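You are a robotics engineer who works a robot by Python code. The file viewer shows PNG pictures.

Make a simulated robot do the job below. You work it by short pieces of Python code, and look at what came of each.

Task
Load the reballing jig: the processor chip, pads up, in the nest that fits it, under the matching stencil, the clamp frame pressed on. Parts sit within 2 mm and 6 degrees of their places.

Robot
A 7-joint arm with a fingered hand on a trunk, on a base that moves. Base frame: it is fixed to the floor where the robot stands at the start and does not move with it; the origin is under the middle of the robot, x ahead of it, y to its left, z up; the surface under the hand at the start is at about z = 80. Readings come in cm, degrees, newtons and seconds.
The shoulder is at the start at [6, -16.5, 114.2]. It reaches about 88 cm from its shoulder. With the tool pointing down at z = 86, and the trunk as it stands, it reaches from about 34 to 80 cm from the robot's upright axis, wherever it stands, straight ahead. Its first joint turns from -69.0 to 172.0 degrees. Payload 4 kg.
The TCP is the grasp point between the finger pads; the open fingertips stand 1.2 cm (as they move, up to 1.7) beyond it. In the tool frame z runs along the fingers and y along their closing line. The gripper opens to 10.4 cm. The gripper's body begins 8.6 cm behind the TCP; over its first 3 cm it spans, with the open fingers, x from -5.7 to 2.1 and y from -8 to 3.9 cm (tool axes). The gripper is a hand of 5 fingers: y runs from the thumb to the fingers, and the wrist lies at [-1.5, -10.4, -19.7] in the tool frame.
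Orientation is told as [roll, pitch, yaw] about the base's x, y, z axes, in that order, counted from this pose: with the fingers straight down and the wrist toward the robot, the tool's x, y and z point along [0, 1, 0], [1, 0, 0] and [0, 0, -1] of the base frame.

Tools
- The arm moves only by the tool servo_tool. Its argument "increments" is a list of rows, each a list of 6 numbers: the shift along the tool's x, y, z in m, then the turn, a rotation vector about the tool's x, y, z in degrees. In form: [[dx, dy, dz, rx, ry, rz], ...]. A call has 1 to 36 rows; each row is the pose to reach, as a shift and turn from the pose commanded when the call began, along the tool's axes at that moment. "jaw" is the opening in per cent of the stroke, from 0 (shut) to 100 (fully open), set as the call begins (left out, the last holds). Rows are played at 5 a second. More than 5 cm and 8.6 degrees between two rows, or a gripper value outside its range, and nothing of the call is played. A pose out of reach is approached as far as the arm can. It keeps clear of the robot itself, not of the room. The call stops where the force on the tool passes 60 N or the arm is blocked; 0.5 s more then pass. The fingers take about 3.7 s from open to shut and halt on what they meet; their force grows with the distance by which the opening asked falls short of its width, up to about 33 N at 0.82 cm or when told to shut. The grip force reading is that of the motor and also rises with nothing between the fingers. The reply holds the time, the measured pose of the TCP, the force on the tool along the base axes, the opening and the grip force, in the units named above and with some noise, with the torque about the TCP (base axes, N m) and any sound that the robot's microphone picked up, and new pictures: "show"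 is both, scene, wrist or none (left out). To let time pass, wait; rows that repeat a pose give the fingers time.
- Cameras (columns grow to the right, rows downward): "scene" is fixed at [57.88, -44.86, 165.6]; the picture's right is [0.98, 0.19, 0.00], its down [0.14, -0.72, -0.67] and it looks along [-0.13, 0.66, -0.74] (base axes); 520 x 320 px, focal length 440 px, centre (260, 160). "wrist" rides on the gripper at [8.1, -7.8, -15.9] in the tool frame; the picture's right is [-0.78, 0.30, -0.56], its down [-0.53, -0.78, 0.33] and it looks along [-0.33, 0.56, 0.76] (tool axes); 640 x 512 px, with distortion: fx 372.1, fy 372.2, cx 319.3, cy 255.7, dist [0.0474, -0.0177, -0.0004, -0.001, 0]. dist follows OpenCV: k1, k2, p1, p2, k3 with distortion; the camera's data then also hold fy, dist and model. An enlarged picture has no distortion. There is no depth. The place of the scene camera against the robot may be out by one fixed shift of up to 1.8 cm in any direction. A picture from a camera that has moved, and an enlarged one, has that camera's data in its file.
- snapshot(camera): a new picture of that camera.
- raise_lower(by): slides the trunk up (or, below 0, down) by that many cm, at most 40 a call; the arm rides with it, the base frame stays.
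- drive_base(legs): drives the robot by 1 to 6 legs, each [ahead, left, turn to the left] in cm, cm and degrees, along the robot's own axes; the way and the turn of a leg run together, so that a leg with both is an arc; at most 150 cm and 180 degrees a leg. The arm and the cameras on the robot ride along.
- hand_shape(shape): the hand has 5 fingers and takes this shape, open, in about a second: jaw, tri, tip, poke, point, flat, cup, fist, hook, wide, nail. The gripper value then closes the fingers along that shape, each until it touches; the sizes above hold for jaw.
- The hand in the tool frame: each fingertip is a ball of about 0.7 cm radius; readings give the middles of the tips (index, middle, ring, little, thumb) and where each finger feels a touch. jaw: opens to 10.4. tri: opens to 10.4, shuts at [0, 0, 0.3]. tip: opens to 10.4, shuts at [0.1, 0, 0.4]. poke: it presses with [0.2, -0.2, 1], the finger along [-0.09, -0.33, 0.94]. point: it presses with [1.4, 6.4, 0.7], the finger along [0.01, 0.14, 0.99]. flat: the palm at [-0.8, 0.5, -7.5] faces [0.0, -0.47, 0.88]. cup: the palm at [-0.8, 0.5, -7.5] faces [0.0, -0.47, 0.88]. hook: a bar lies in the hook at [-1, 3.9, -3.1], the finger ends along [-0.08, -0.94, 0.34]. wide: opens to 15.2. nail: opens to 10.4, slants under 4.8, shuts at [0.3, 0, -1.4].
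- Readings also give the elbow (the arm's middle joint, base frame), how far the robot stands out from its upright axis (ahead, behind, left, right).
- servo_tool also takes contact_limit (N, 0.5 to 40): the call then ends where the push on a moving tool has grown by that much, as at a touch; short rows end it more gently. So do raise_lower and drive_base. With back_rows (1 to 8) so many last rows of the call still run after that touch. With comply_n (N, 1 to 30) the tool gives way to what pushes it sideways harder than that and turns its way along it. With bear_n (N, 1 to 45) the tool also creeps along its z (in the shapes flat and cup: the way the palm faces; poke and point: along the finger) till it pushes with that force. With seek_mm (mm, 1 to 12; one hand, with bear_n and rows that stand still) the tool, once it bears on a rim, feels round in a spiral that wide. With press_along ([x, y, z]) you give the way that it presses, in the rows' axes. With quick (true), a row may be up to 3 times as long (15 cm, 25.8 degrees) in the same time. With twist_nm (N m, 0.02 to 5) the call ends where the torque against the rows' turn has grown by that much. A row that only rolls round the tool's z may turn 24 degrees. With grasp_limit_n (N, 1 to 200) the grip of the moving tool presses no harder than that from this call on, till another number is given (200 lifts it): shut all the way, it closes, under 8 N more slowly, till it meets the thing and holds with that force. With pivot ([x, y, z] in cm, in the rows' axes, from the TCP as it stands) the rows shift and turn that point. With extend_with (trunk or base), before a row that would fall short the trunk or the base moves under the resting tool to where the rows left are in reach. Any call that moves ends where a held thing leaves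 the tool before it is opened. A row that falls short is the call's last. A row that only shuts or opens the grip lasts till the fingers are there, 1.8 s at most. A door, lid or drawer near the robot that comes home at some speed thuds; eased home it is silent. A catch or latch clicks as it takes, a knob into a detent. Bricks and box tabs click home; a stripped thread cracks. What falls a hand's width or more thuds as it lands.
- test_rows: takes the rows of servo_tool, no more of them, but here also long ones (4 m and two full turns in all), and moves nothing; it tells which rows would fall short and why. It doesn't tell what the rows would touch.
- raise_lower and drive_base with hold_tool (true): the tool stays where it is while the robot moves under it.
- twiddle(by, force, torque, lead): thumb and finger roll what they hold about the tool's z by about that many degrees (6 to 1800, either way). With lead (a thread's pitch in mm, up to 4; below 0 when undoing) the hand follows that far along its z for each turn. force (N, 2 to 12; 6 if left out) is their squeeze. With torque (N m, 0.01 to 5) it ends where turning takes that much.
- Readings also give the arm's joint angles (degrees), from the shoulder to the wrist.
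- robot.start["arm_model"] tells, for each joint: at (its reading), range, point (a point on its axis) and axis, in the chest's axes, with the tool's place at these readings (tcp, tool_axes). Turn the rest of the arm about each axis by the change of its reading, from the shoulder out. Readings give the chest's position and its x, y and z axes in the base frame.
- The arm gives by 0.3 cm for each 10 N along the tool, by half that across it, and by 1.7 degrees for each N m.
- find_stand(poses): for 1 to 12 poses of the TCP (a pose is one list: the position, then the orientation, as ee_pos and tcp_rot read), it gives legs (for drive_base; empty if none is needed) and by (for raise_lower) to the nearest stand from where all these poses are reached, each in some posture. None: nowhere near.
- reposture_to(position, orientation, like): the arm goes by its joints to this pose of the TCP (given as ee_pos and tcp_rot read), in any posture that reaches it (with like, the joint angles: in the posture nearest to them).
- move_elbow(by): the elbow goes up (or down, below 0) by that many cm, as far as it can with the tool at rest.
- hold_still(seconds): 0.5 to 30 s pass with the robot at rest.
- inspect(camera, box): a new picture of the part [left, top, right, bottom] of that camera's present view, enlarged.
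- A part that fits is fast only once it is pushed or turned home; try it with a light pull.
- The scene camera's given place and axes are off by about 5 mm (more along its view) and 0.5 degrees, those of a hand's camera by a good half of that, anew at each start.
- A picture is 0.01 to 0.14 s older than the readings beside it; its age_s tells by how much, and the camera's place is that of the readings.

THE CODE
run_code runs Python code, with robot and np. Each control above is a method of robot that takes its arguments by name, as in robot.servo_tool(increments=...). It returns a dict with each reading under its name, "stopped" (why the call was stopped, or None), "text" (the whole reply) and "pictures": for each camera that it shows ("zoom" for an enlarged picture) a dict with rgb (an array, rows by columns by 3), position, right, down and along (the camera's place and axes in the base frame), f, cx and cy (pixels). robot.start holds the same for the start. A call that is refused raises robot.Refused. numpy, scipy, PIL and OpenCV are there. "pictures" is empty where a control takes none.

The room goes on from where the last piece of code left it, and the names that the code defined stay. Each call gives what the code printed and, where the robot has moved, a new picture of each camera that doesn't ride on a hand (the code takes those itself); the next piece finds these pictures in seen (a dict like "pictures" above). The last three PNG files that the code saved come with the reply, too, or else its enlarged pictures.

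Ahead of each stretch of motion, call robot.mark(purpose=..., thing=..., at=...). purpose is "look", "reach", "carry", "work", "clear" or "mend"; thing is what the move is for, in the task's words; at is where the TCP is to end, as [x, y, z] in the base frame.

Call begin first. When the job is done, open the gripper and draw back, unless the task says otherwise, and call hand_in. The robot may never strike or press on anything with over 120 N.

Request:
begin()

```text
The code runs in /workdir/runs/start0.
time_s: 0.0
ee_pos: [52.97, -25.66, 96.38]
tcp_rot: [0.0, 0.1, 0.0]
contact_force: [0.2, 0.3, 0.2]
torque: [-0.01, 0.01, -0.01]
gripper_width: 10.36
grasp_force: 0.1
shape: jaw
fingertips: [[0.63, 5.8, 0.31], [-1.07, 5.9, 0.42], [-2.76, 5.8, 0.05], [-4.39, 5.71, -1.94], [-0.03, -5.94, 0.27]]
joint angles: [47.9, 62.3, -34.6, 117.3, 55.6, -84.8, 40.0]
elbow: [19.62, -46.22, 104.34]
trunk travel left (down, up): [-63.7, 27.3]
robot x, y, heading: [0.05, -0.08, -0.0]
stands out: [60.6, 24.0, 24.0, 54.4]
chest position: [0.25, -0.46, 114.29]
chest axes: [[1.0, 0.0, -0.0021], [0.0, 1.0, 0.0033], [0.0021, -0.0033, 1.0]]
at 0 s; pictures: scene
```

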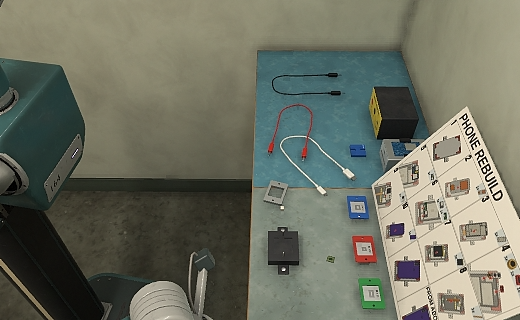

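```python
from PIL import Image
print(robot.start['text'])
print(robot.start.keys())
print(robot.start['arm_model'])
def sv(p,name,scale=1):
    im=Image.fromarray(np.asarray(p['rgb']).astype('uint8'))
    if scale!=1: im=im.resize((int(im.width*scale),int(im.height*scale)),Image.LANCZOS)
    im.save(name)
def info(p): print({k:v for k,v in p.items() if k!='rgb'},p['rgb'].shape)
r=robot.inspect(camera='scene',box=[250,170,410,320]); z1=r['pictures']['zoom']; info(z1); sv(z1,'a.png',1.5)
r=robot.inspect(camera='scene',box=[255,215,345,280]); z2=r['pictures']['zoom']; info(z2); sv(z2,'b.png',1.5)
r=robot.snapshot(camera='wrist'); w0=r['pictures']['wrist']; info(w0); sv(w0,'c.png',1.5)
```

```text
time_s: 0.0
ee_pos: [52.97, -25.66, 96.38]
tcp_rot: [0.0, 0.1, 0.0]
contact_force: [0.2, 0.3, 0.2]
torque: [-0.01, 0.01, -0.01]
gripper_width: 10.36
grasp_force: 0.1
shape: jaw
fingertips: [[0.63, 5.8, 0.31], [-1.07, 5.9, 0.42], [-2.76, 5.8, 0.05], [-4.39, 5.71, -1.94], [-0.03, -5.94, 0.27]]
joint angles: [47.9, 62.3, -34.6, 117.3, 55.6, -84.8, 40.0]
elbow: [19.62, -46.22, 104.34]
trunk travel left (down, up): [-63.7, 27.3]
robot x, y, heading: [0.05, -0.08, -0.0]
stands out: [60.6, 24.0, 24.0, 54.4]
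chest position: [0.25, -0.46, 114.29]
chest axes: [[1.0, 0.0, -0.0021], [0.0, 1.0, 0.0033], [0.0021, -0.0033, 1.0]]
dict_keys(['stopped', 'text', 'time_s', 'ee_pos', 'tcp_rot', 'contact_force', 'torque', 'gripper_width', 'grasp_force', 'shape', 'fingertips', 'joint angles', 'elbow', 'trunk travel left (down, up)', 'robot x, y, heading', 'stands out', 'chest position', 'chest axes', 'pictures', 'arm_model'])
{'at': [47.93, 62.29, -34.64, 117.28, 55.6, -84.79, 39.98], 'range': [[-66.0, 170.0], [-23.0, 147.0], [-147.0, 147.0], [2.0, 144.0], [-164.0, 164.0], [-115.0, 115.0], [-172.0, 172.0]], 'point': [[5.77, -9.12, 0.03], [5.77, -16.12, 0.06], [9.29, -25.16, -3.09], [19.37, -45.73, -9.87], [27.62, -40.49, -6.22], [42.05, -26.52, 2.17], [45.37, -26.54, -2.22]], 'axis': [[0.0, -1.0, 0.0033], [-0.6685, -0.0024, -0.7437], [0.3459, -0.8863, -0.308], [-0.1617, -0.3796, 0.9109], [0.663, 0.6419, 0.3852], [0.5118, -0.7641, 0.3926], [0.6044, -0.0045, -0.7967]], 'slides': [False, False, False, False, False, False, False], 'tcp': [52.56, -25.13, -17.53], 'tool_axes': [[0.0002, 1.0, -0.0056], [1.0, -0.0002, 0.0032], [0.0032, -0.0056, -1.0]]}
{'position': array([ 57.88, -44.86, 165.6 ]), 'right': array([0.9814, 0.1922, 0.    ]), 'down': array([ 0.142 , -0.725 , -0.6739]), 'along': array([-0.1295,  0.6614, -0.7388]), 'f': 937.8, 'cx': 110.7, 'cy': -21.3, 'age_s': 0.08} (320, 520, 3)
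{'position': array([ 57.88, -44.86, 165.6 ]), 'right': array([0.9814, 0.1922, 0.    ]), 'down': array([ 0.142 , -0.725 , -0.6739]), 'along': array([-0.1295,  0.6614, -0.7388]), 'f': 2164.2, 'cx': 63.1, 'cy': -270.8, 'age_s': 0.08} (320, 520, 3)
{'position': array([ 45.28, -17.83, 112.36]), 'right': array([ 0.2963, -0.7761,  0.5565]), 'down': array([-0.7774, -0.5345, -0.3315]), 'along': array([ 0.5547, -0.3345, -0.7619]), 'f': 372.1, 'cx': 319.3, 'cy': 255.7, 'fy': 372.2, 'dist': array([ 0.0474, -0.0177, -0.0004, -0.001 ,  0.    ]), 'model': 'radial', 'age_s': 0.084} (512, 640, 3)
at 0 s; pictures: a.png, b.png, c.png
```

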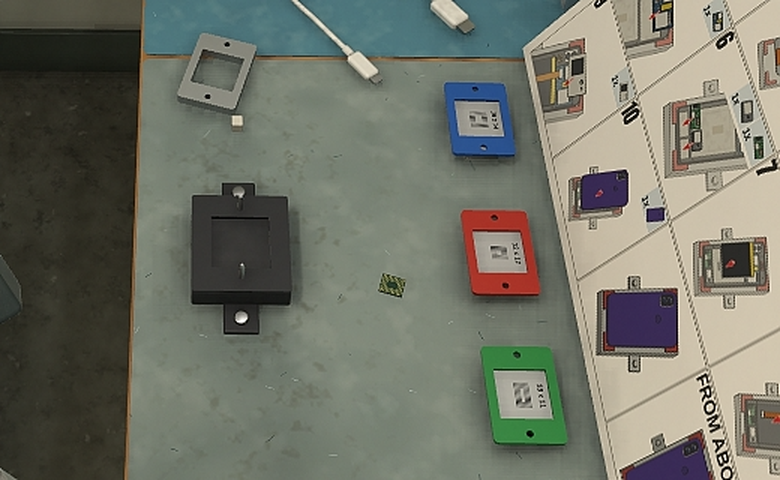

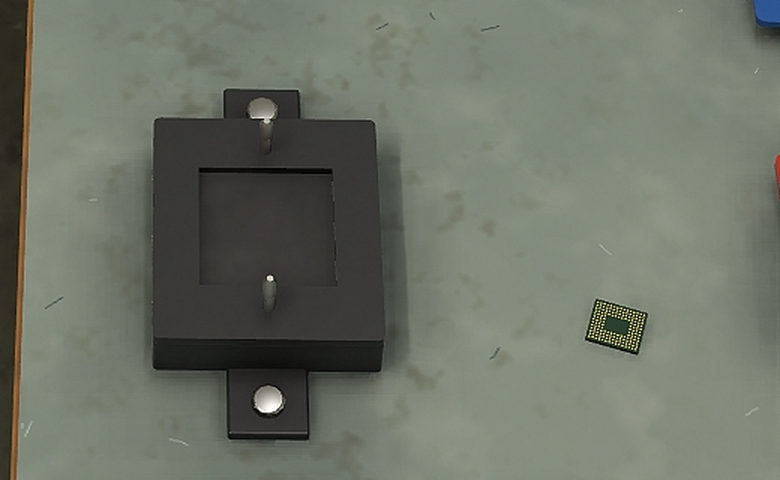

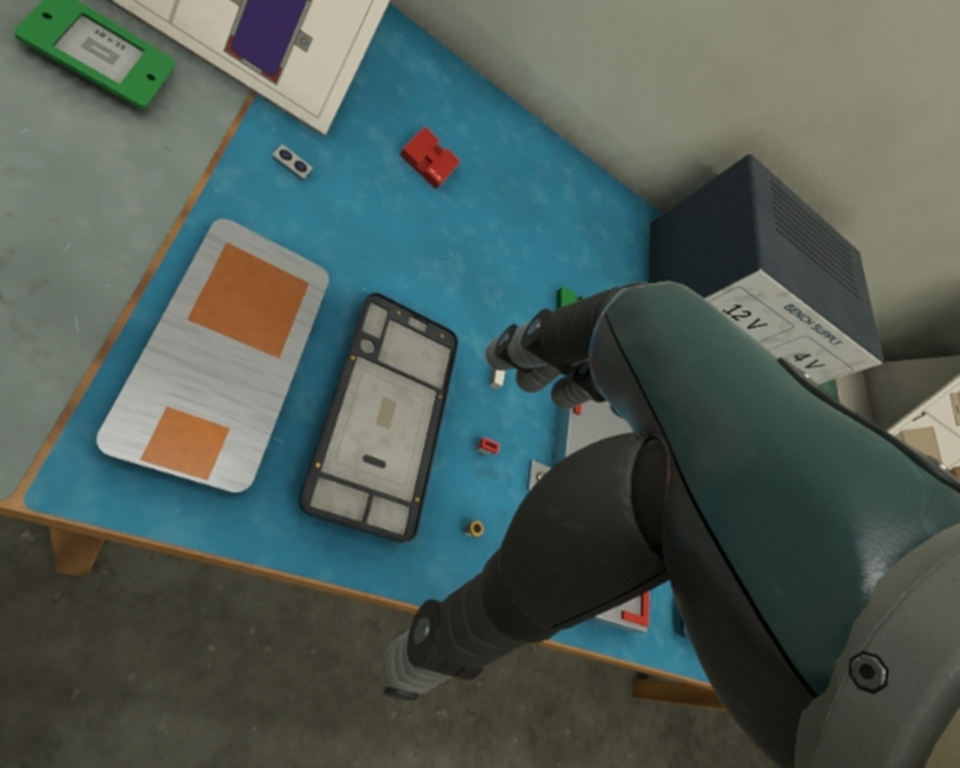

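```python
def zoom(cam,box,name=None,scale=2):
    r=robot.inspect(camera=cam,box=box); z=r['pictures']['zoom']
    if name: sv(z,name,scale)
    return z
zb=zoom('scene',[335,190,385,222],'a.png')
zr=zoom('scene',[338,232,390,266],'b.png')
zg=zoom('scene',[345,275,400,312],'c.png')
for z in (zb,zr,zg): info(z)
```

```text
{'position': array([ 57.88, -44.86, 165.6 ]), 'right': array([0.9814, 0.1922, 0.    ]), 'down': array([ 0.142 , -0.725 , -0.6739]), 'along': array([-0.1295,  0.6614, -0.7388]), 'f': 4396.0, 'cx': -740.0, 'cy': -300.0, 'age_s': 0.08} (320, 520, 3)
{'position': array([ 57.88, -44.86, 165.6 ]), 'right': array([0.9814, 0.1922, 0.    ]), 'down': array([ 0.142 , -0.725 , -0.6739]), 'along': array([-0.1295,  0.6614, -0.7388]), 'f': 4137.4, 'cx': -718.8, 'cy': -677.6, 'age_s': 0.08} (320, 520, 3)
{'position': array([ 57.88, -44.86, 165.6 ]), 'right': array([0.9814, 0.1922, 0.    ]), 'down': array([ 0.142 , -0.725 , -0.6739]), 'along': array([-0.1295,  0.6614, -0.7388]), 'f': 3801.9, 'cx': -713.0, 'cy': -994.6, 'age_s': 0.08} (320, 520, 3)
at 0 s; pictures: a.png, b.png, c.png
```

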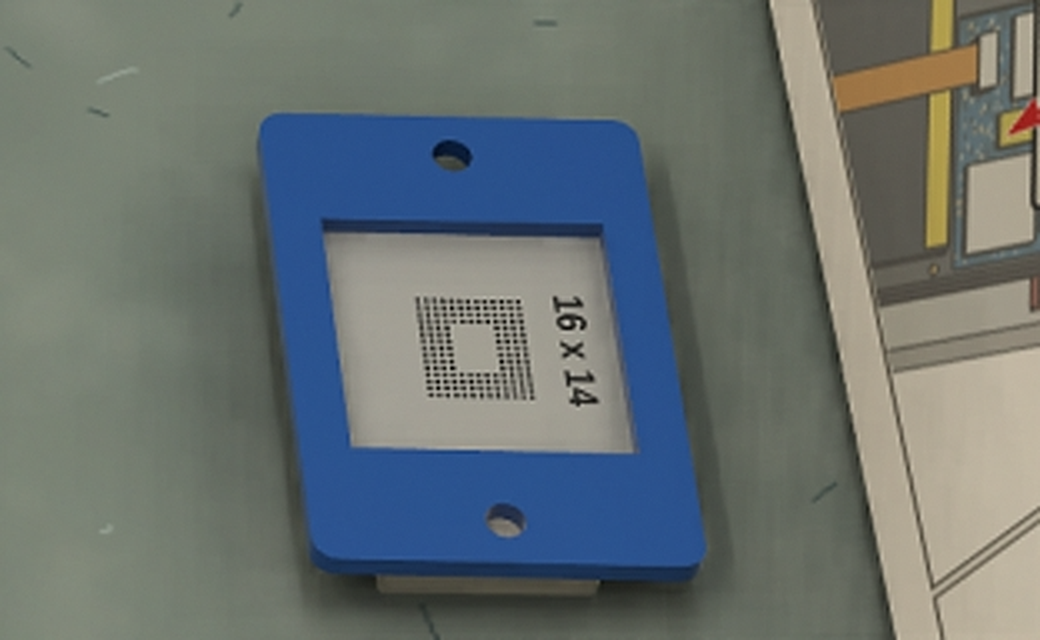

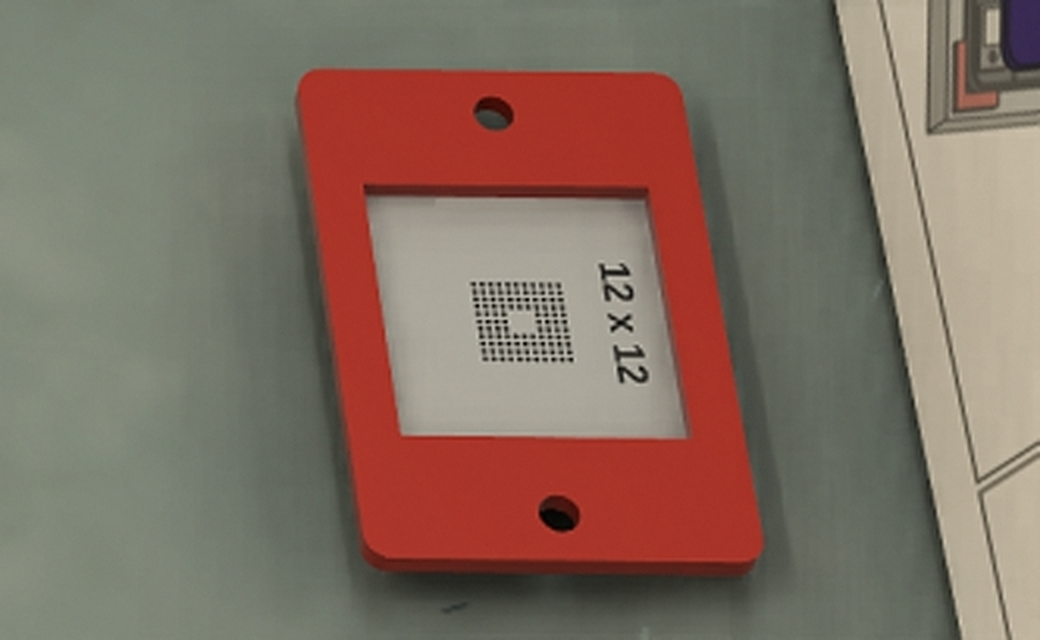

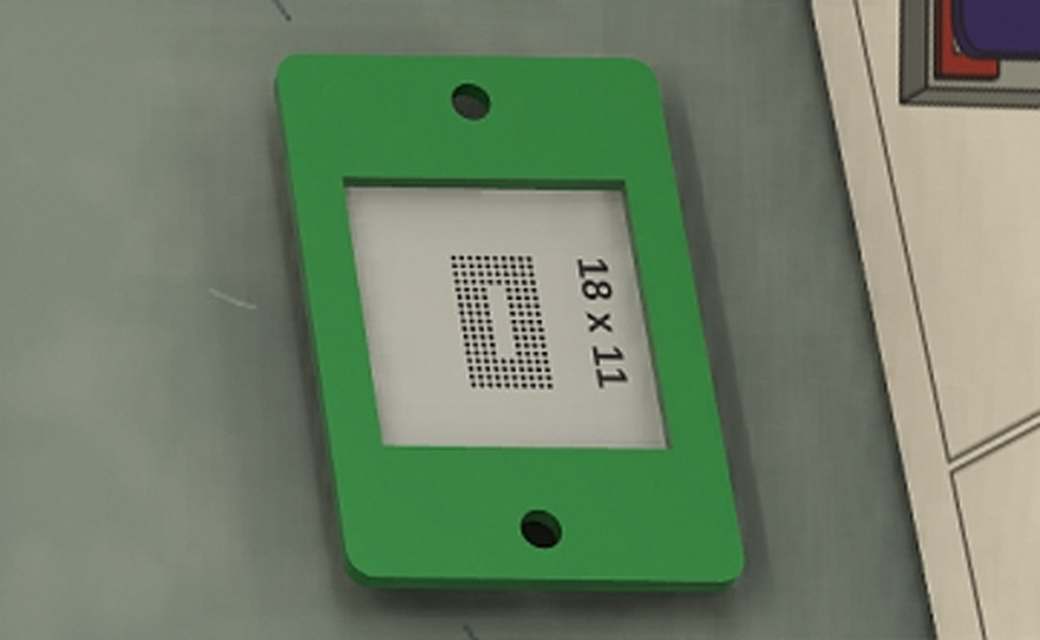

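```python
zf=zoom('scene',[250,176,310,214],'a.png')
zj=zoom('scene',[245,222,330,278],'b.png')
zc=zoom('scene',[318,251,344,267],'c.png')
for z in (zf,zj,zc): info(z)
```

```text
{'position': array([ 57.88, -44.86, 165.6 ]), 'right': array([0.9814, 0.1922, 0.    ]), 'down': array([ 0.142 , -0.725 , -0.6739]), 'along': array([-0.1295,  0.6614, -0.7388]), 'f': 3701.9, 'cx': 91.6, 'cy': -134.7, 'age_s': 0.08} (320, 520, 3)
{'position': array([ 57.88, -44.86, 165.6 ]), 'right': array([0.9814, 0.1922, 0.    ]), 'down': array([ 0.142 , -0.725 , -0.6739]), 'along': array([-0.1295,  0.6614, -0.7388]), 'f': 2512.0, 'cx': 102.9, 'cy': -354.3, 'age_s': 0.08} (320, 520, 3)
{'position': array([ 57.88, -44.86, 165.6 ]), 'right': array([0.9814, 0.1922, 0.    ]), 'down': array([ 0.142 , -0.725 , -0.6739]), 'along': array([-0.1295,  0.6614, -0.7388]), 'f': 7033.5, 'cx': -876.0, 'cy': -1424.0, 'age_s': 0.08} (320, 520, 3)
at 0 s; pictures: a.png, b.png, c.png
```

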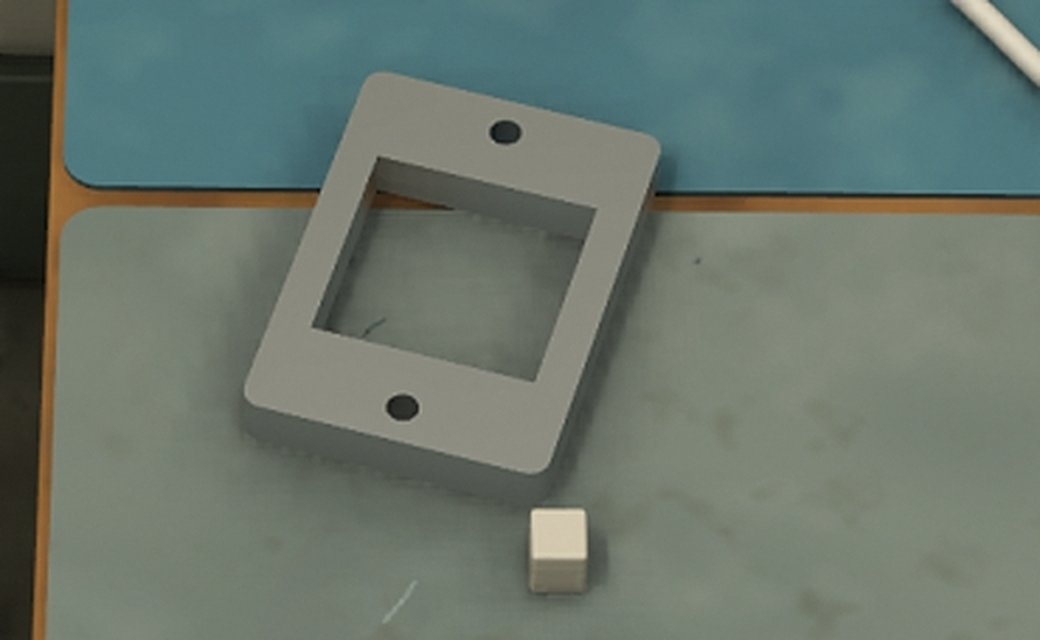

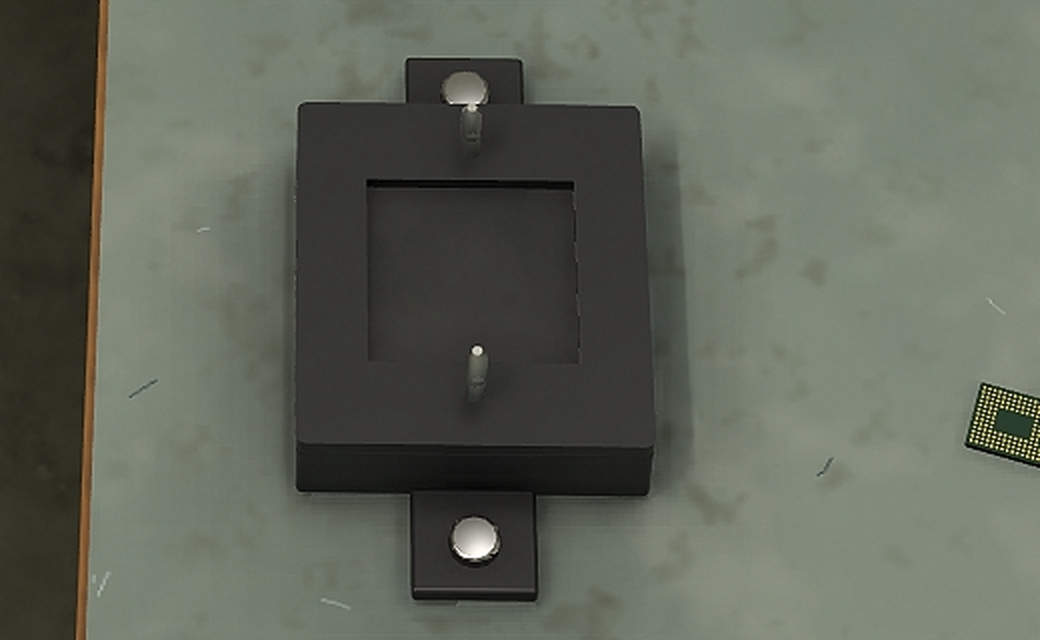

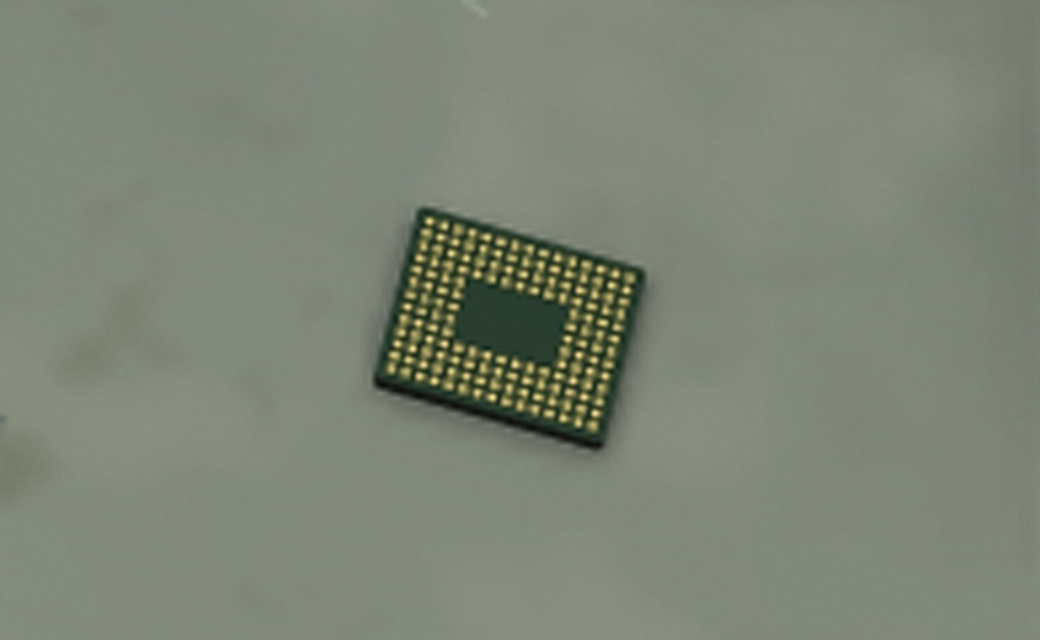

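```python
z=zoom('scene',[320,110,450,190],'a.png')
z=zoom('scene',[250,40,440,160],'b.png')
z=zoom('scene',[340,100,520,320],'c.png',3)
```

```text
at 0 s; pictures: a.png, b.png, c.png
```

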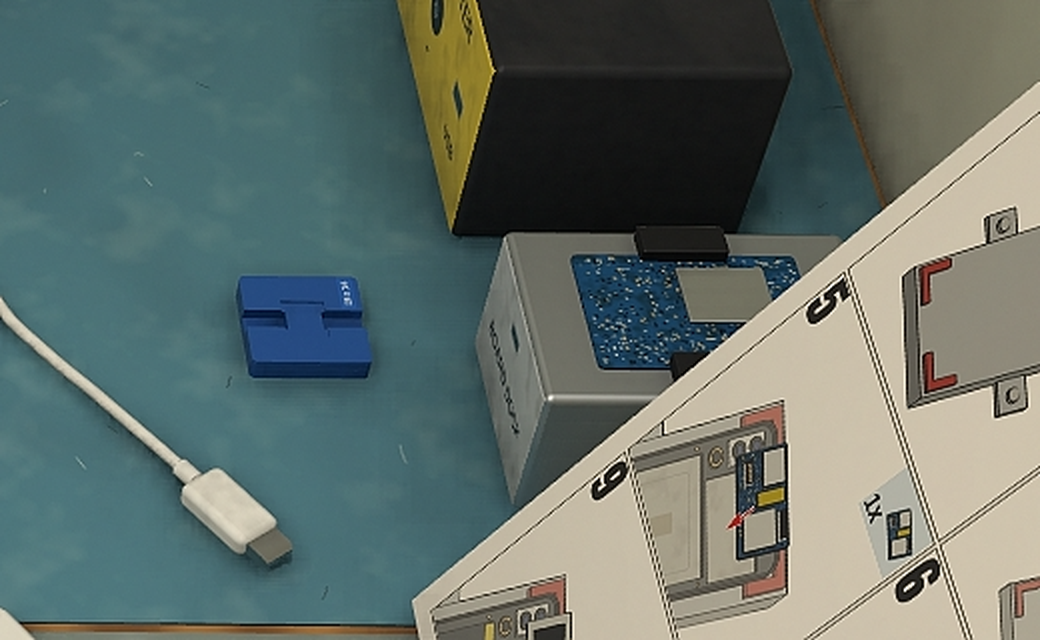

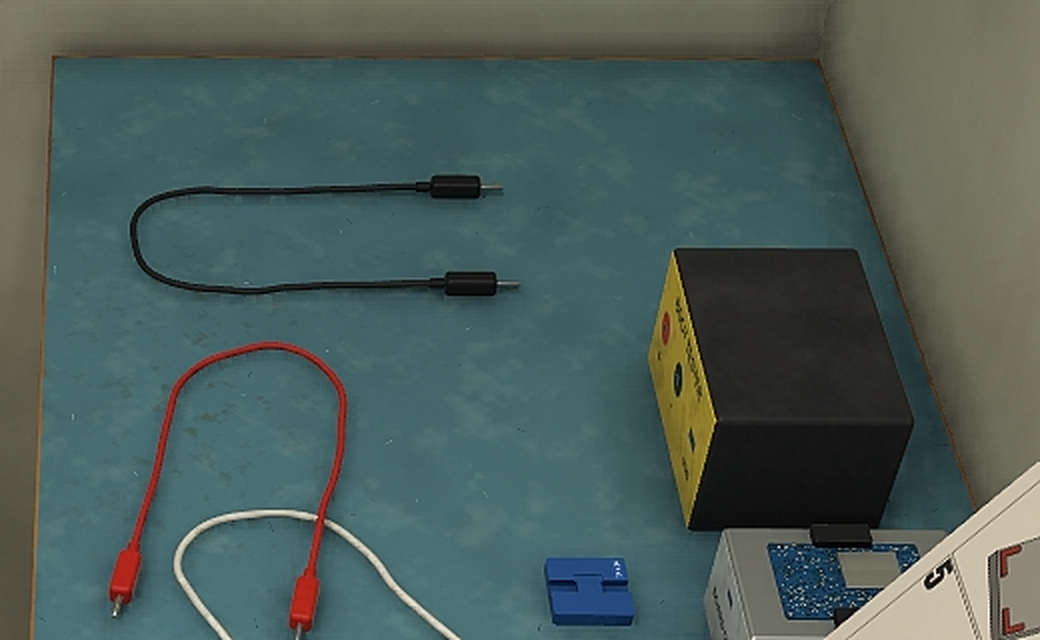

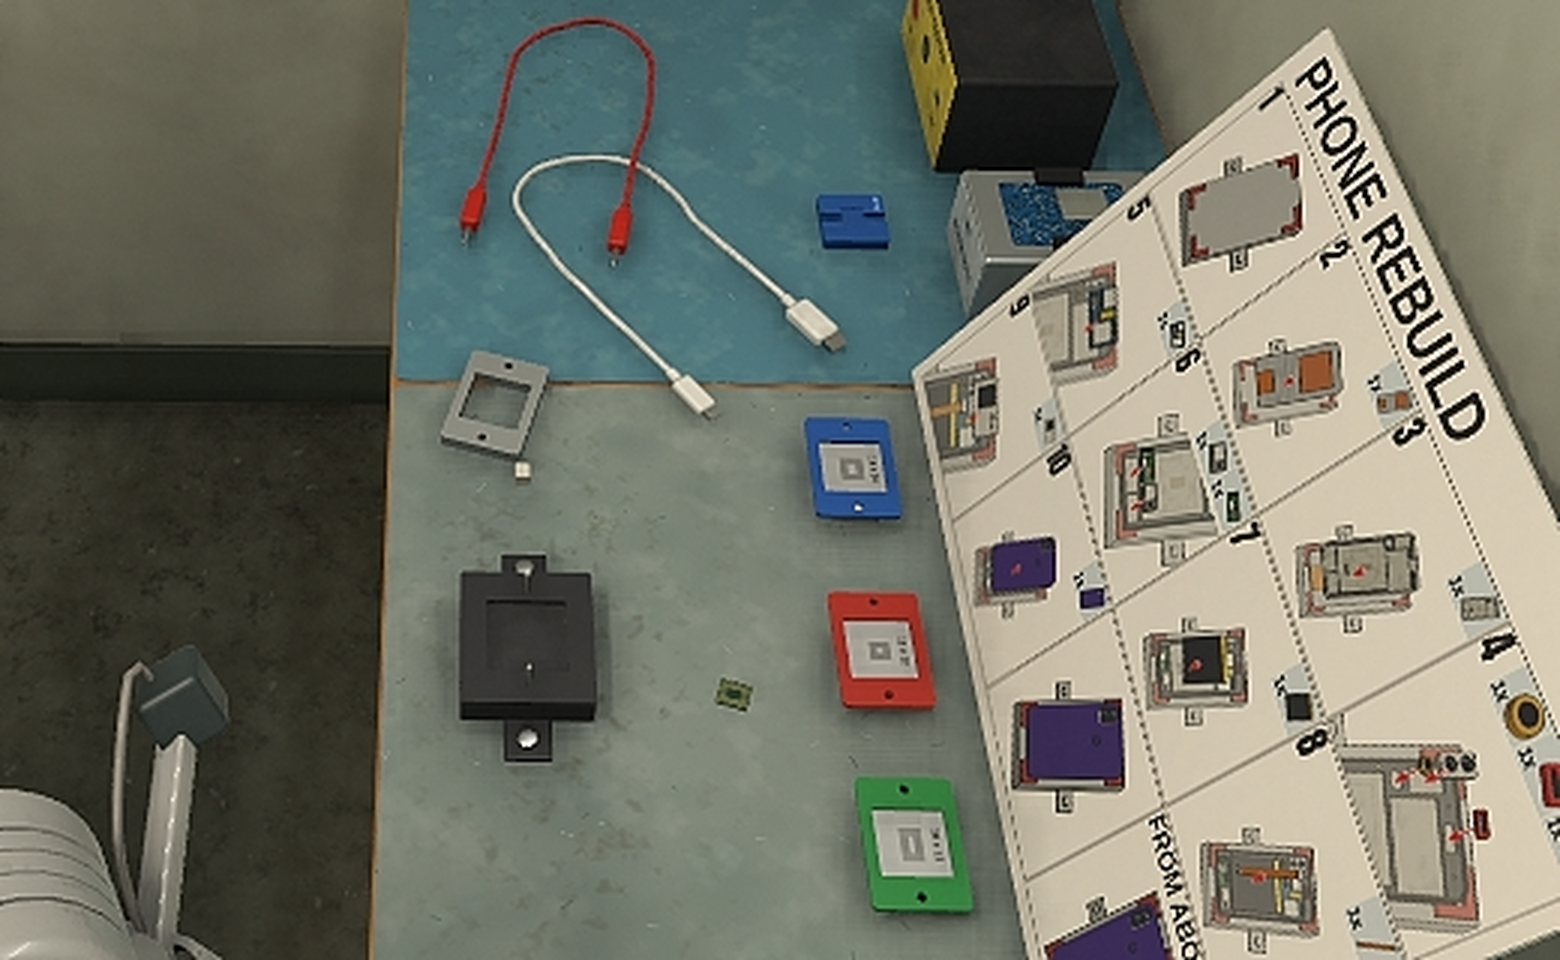

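```python
zn=zoom('scene',[345,141,372,159],'a.png'); info(zn)
def ray(p,u,v):
    if 'dist' in p and p.get('dist') is not None:
        import cv2
        K=np.array([[p['f'],0,p['cx']],[0,p.get('fy',p['f']),p['cy']],[0,0,1]])
        x,y=cv2.undistortPoints(np.array([[[u,v]]],float),K,np.array(p['dist']))[0,0]
    else:
        x=(u-p['cx'])/p['f']; y=(v-p['cy'])/p['f']
    d=np.array(p['along'])+x*np.array(p['right'])+y*np.array(p['down'])
    return np.array(p['position']),d/np.linalg.norm(d)
def onz(p,u,v,z,s=1):
    o,d=ray(p,(u+.5)/s-.5,(v+.5)/s-.5); return o+d*(z-o[2])/d[2]
np.set_printoptions(precision=2,suppress=True)
def quad(name,p,pts,z,s=2):
    P=np.array([onz(p,u,v,z,s) for u,v in pts])
    print(name,'centre',P.mean(0))
    for i in range(len(P)):
        e=P[(i+1)%len(P)]-P[i]; print('  ',P[i],'len %.2f ang %.1f'%(np.linalg.norm(e),np.degrees(np.arctan2(e[1],e[0]))))
quad('chip',zc,[(419,206),(646,269),(603,440),(374,376)],80.15)
quad('blue st',zb,[(256,113),(636,121),(710,568),(312,560)],81)
quad('blue holes',zb,[(452,155),(505,520)],81)
quad('jig',zj,[(298,102),(640,106),(655,446),(296,443)],82)
quad('recess',zj,[(366,179),(575,181),(580,363),(368,361)],82)
quad('frame',zf,[(370,68),(665,137),(547,477),(240,401)],81)
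quad('frame holes',zf,[(505,132),(402,407)],81)
quad('green holes',zg,[(471,102),(540,528)],81)
quad('green holes w',w0,[(46,16),(151,76)],81,1.5)
zw=zoom('wrist',[0,0,130,90],'b.png'); info(zw)
zw2=zoom('wrist',[255,75,320,135],'c.png'); info(zw2)
```

```text
{'position': array([ 57.88, -44.86, 165.6 ]), 'right': array([0.9814, 0.1922, 0.    ]), 'down': array([ 0.142 , -0.725 , -0.6739]), 'along': array([-0.1295,  0.6614, -0.7388]), 'f': 7033.5, 'cx': -1316.0, 'cy': 320.0, 'age_s': 0.08} (320, 520, 3)
chip centre [63.67  5.89 80.15]
   [62.97  6.66 80.15] len 1.58 ang -6.9
   [64.54  6.48 80.15] len 1.38 ang -97.6
   [64.36  5.11 80.15] len 1.58 ang 173.2
   [62.79  5.3  80.15] len 1.38 ang 82.4
blue st centre [68.74 20.59 81.  ]
   [65.96 23.44 81.  ] len 4.59 ang 9.6
   [70.48 24.21 81.  ] len 6.54 ang -80.7
   [71.54 17.75 81.  ] len 4.61 ang -170.3
   [67.   16.97 81.  ] len 6.55 ang 99.2
blue holes centre [68.75 20.62 81.  ]
   [68.32 23.26 81.  ] len 5.35 ang -80.8
   [69.18 17.98 81.  ] len 5.35 ang 99.2
jig centre [53.08  6.11 82.  ]
   [49.13  9.2  82.  ] len 6.71 ang 10.3
   [55.73 10.4  82.  ] len 7.47 ang -80.1
   [57.02  3.04 82.  ] len 6.68 ang -169.5
   [50.44  1.82 82.  ] len 7.50 ang 100.1
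recess centre [53.08  6.12 82.  ]
   [50.74  7.72 82.  ] len 4.05 ang 10.4
   [54.73  8.45 82.  ] len 4.00 ang -80.4
   [55.4   4.51 82.  ] len 4.00 ang -169.5
   [51.46  3.78 82.  ] len 4.00 ang 100.4
frame centre [48.95 21.3  81.  ]
   [47.07 24.76 81.  ] len 4.52 ang -5.9
   [51.56 24.3  81.  ] len 6.51 ang -96.3
   [50.85 17.83 81.  ] len 4.55 ang 173.9
   [46.33 18.32 81.  ] len 6.49 ang 83.5
frame holes centre [48.93 21.3  81.  ]
   [49.24 23.94 81.  ] len 5.32 ang -96.6
   [48.62 18.66 81.  ] len 5.32 ang 83.4
green holes centre [72.47 -0.8  81.  ]
   [72.01  1.83 81.  ] len 5.33 ang -80.0
   [72.94 -3.42 81.  ] len 5.33 ang 100.0
green holes w centre [72.64 -1.36 81.  ]
   [72.1   1.27 81.  ] len 5.38 ang -78.4
   [73.18 -3.99 81.  ] len 5.38 ang 101.6
{'position': array([ 45.28, -17.83, 112.36]), 'right': array([ 0.3 , -0.78,  0.56]), 'down': array([-0.78, -0.53, -0.33]), 'along': array([ 0.55, -0.33, -0.76]), 'f': 1899.0, 'cx': 1580.3, 'cy': 1295.3, 'age_s': 0.084} (512, 640, 3)
{'position': array([ 45.28, -17.83, 112.36]), 'right': array([ 0.3 , -0.78,  0.56]), 'down': array([-0.78, -0.53, -0.33]), 'along': array([ 0.55, -0.33, -0.76]), 'f': 3232.6, 'cx': 593.8, 'cy': 1553.1, 'age_s': 0.084} (512, 640, 3)
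at 0 s; pictures: a.png, b.png, c.png
```

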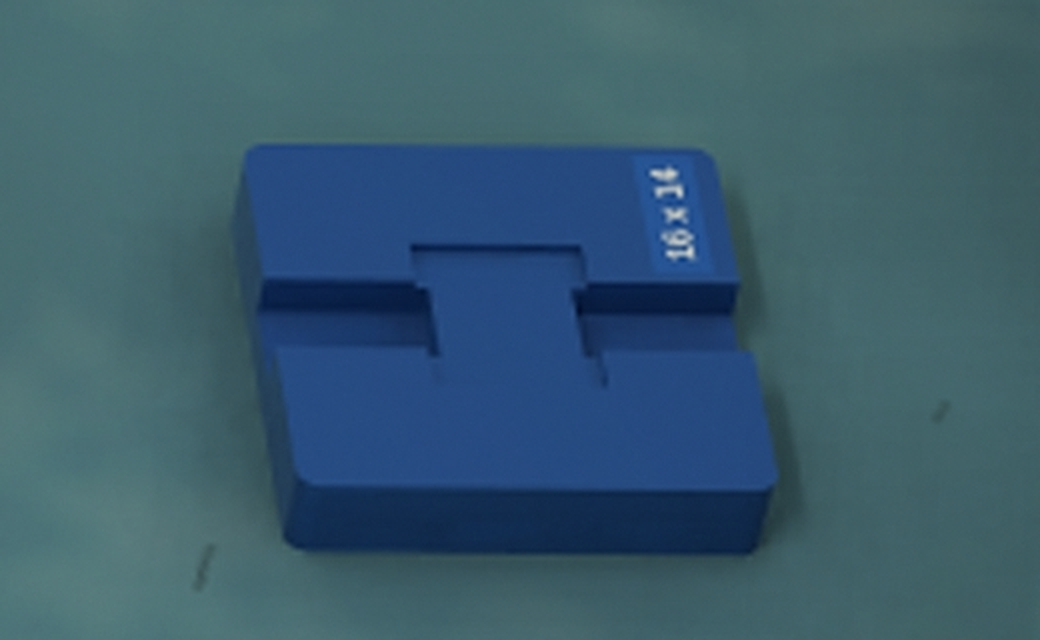

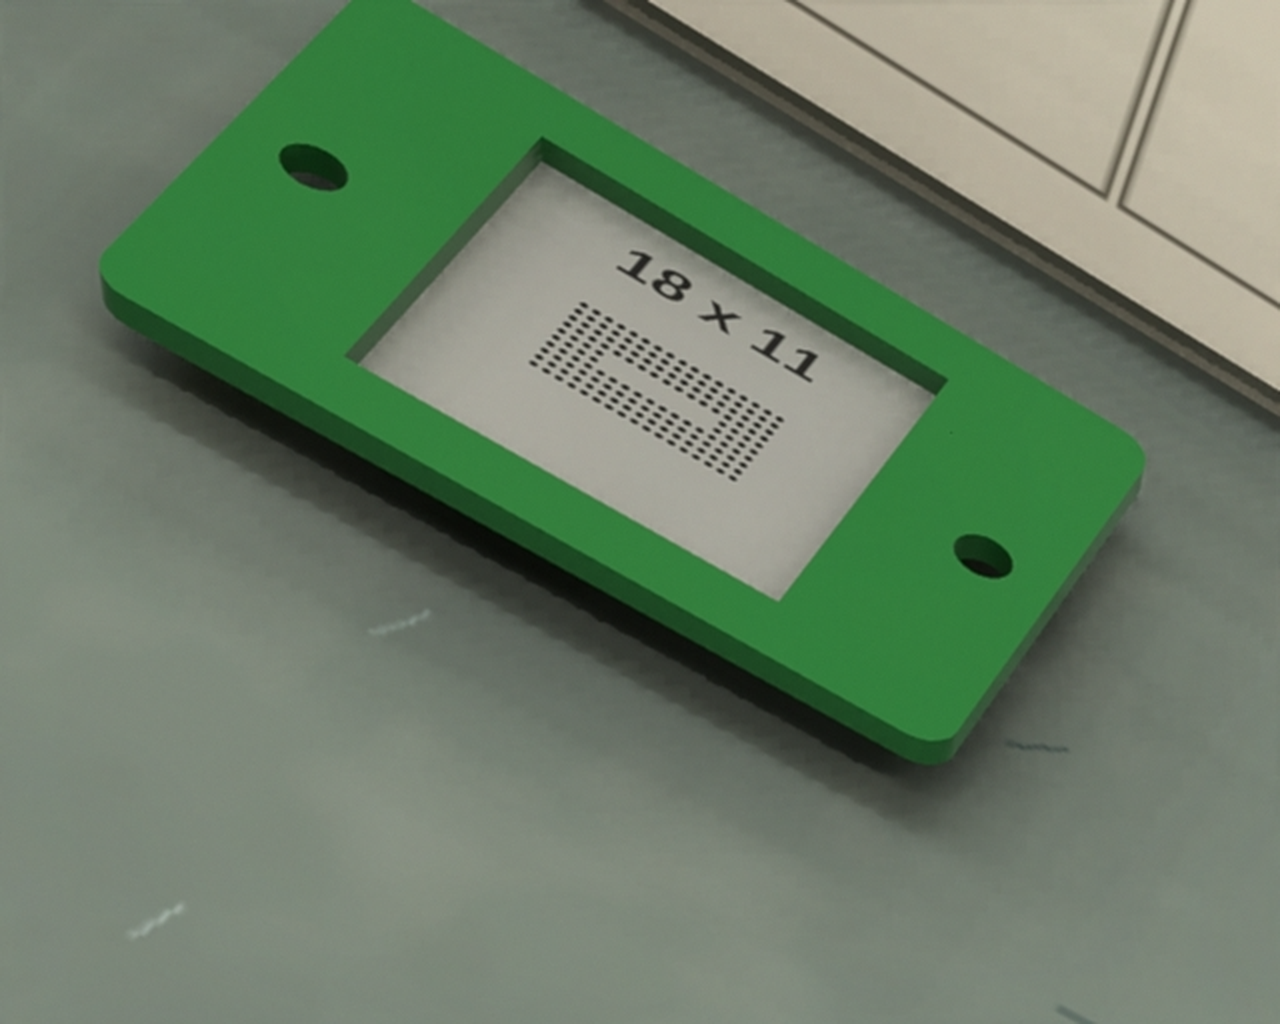

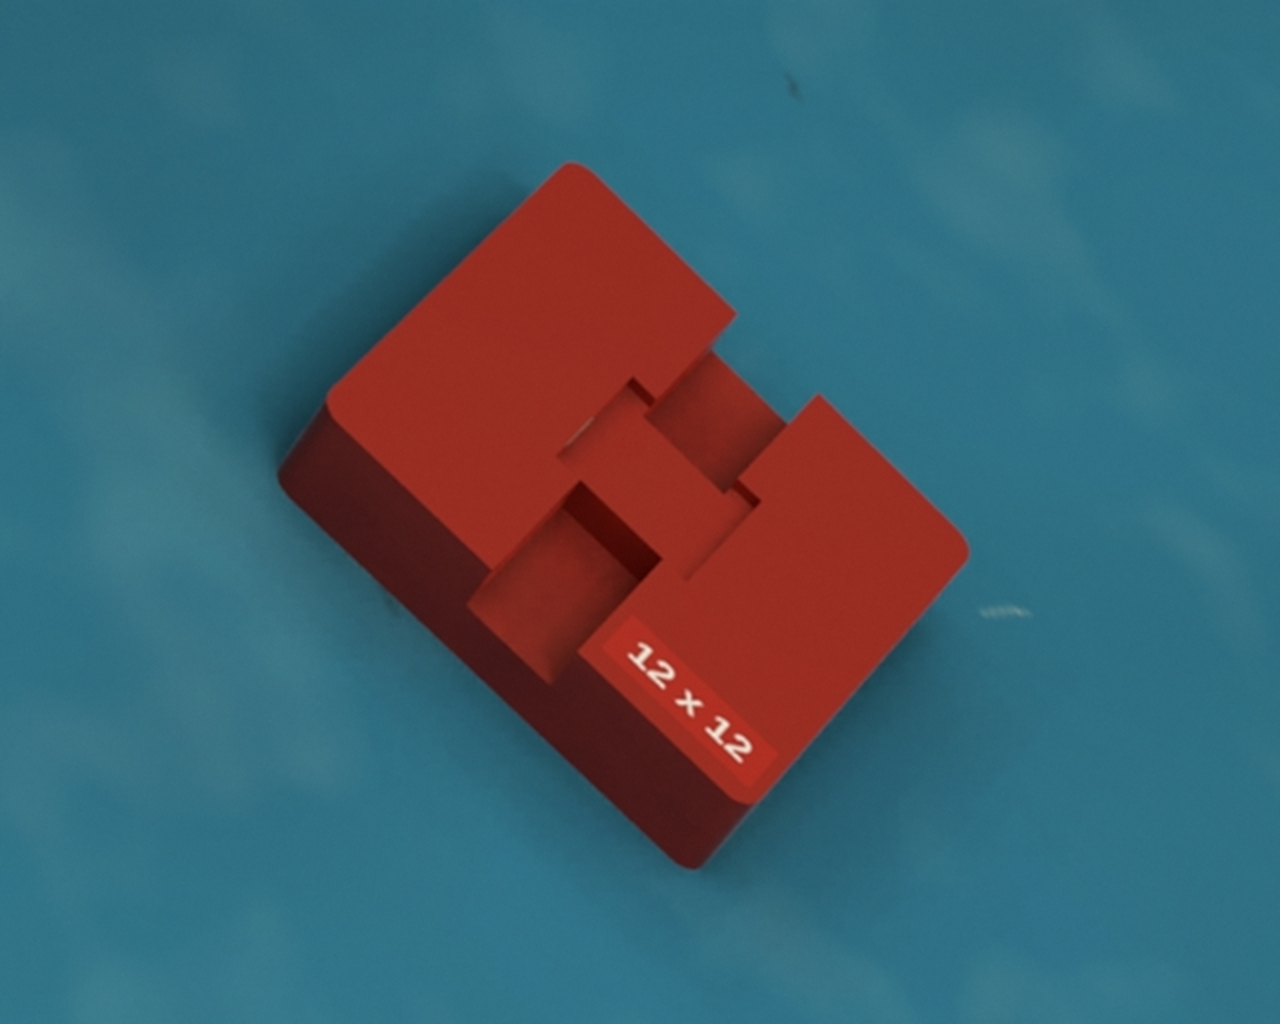

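```python
import cv2
def proj(p,X):
    X=np.atleast_2d(X)-np.array(p['position'])
    x=X@np.array(p['right']);y=X@np.array(p['down']);z=X@np.array(p['along'])
    x=x/z;y=y/z
    if p.get('dist') is not None:
        k1,k2,p1,p2,k3=p['dist'];r2=x*x+y*y;c=1+k1*r2+k2*r2**2+k3*r2**3
        x,y=x*c+2*p1*x*y+p2*(r2+2*x*x),y*c+p1*(r2+2*y*y)+2*p2*x*y
    return np.c_[p['f']*x+p['cx'],p.get('fy',p['f'])*y+p['cy']]
def zavg(cam,box,n=4):
    zs=[robot.inspect(camera=cam,box=box)['pictures']['zoom'] for i in range(n)]
    z=dict(zs[0]); z['rgb']=np.mean([np.asarray(q['rgb'],float) for q in zs],0)
    for k in ('position','right','down','along'): z[k]=np.mean([q[k] for q in zs],0)
    return z
def svg(p,name,scale=2,gain=1,gamma=1,off=0):
    a=np.clip((np.asarray(p['rgb'],float)-off)*gain/255,0,1)**gamma*255
    sv({'rgb':a},name,scale)
zj2=zavg('scene',[262,226,306,254],6); svg(zj2,'a.png',2.5,3,1,10); info(zj2)
z=zoom('wrist',[310,190,410,290],'b.png')
z=zoom('wrist',[235,385,335,485],'c.png')
quad('nest',zn,[(240,144),(712,149),(780,490),(296,486)],80.8)
quad('pocket',zn,[(411,243),(582,245),(608,388),(438,386)],80.8)
print(onz(zn,530,489,80.8,2),onz(zn,515,552,80.0,2))
print('frame',onz(zf,392,439,80.8,2),onz(zf,390,473,80.0,2))
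print('jig',onz(zj,350,444,82,2),onz(zj,350,491,80.0,2))
s0=robot.start['pictures']['scene']
print('table edge',onz(s0,257,51,80),onz(s0,246,319,80),onz(s0,401,52,80))
print('poster bottom',onz(s0,372,185,80),onz(s0,399,319,80))
print('wall',onz(s0,100,190,0),onz(s0,240,192,0))
for i in range(4):
    r=robot.snapshot(camera='wrist'); print(r.keys() if i==0 else '',r.get('ee_pos'),r['pictures']['wrist']['position'].tolist(),r['pictures']['wrist']['along'].tolist())
```

```text
{'position': array([ 57.88, -44.86, 165.6 ]), 'right': array([0.98, 0.19, 0.  ]), 'down': array([ 0.14, -0.72, -0.67]), 'along': array([-0.13,  0.66, -0.74]), 'f': 5024.0, 'cx': -14.3, 'cy': -754.3, 'age_s': 0.08} (320, 520, 3)
nest centre [67.98 39.68 80.8 ]
   [65.69 41.27 80.8 ] len 3.97 ang 10.2
   [69.59 41.97 80.8 ] len 3.93 ang -79.9
   [70.28 38.11 80.8 ] len 3.98 ang -169.6
   [66.36 37.39 80.8 ] len 3.94 ang 99.9
pocket centre [68.01 39.69 80.8 ]
   [67.16 40.38 80.8 ] len 1.43 ang 10.1
   [68.56 40.63 80.8 ] len 1.65 ang -80.2
   [68.84 39.   80.8 ] len 1.41 ang -169.8
   [67.46 38.76 80.8 ] len 1.65 ang 100.5
[68.26 37.72 80.8 ] [68.27 37.76 80.  ]
frame [48.56 18.22 80.8 ] [48.55 18.21 80.  ]
jig [51.44  1.99 82.  ] [51.45  2.13 80.  ]
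table edge [32.22 80.89 80.  ] [ 48.35 -10.62  80.  ] [80.34 89.71 80.  ]
poster bottom [72.05 28.85 80.  ] [78.11 -4.79 80.  ]
wall [-42.77  69.5    0.  ] [23.45 81.23  0.  ]
dict_keys(['stopped', 'text', 'taken', 'pictures']) None [45.28, -17.83, 112.36] [0.5547, -0.3345, -0.7619]
 None [45.28, -17.83, 112.36] [0.5547, -0.3345, -0.7619]
 None [45.28, -17.83, 112.36] [0.5547, -0.3345, -0.7619]
 None [45.28, -17.83, 112.36] [0.5547, -0.3345, -0.7619]
at 0 s; pictures: a.png, b.png, c.png
```

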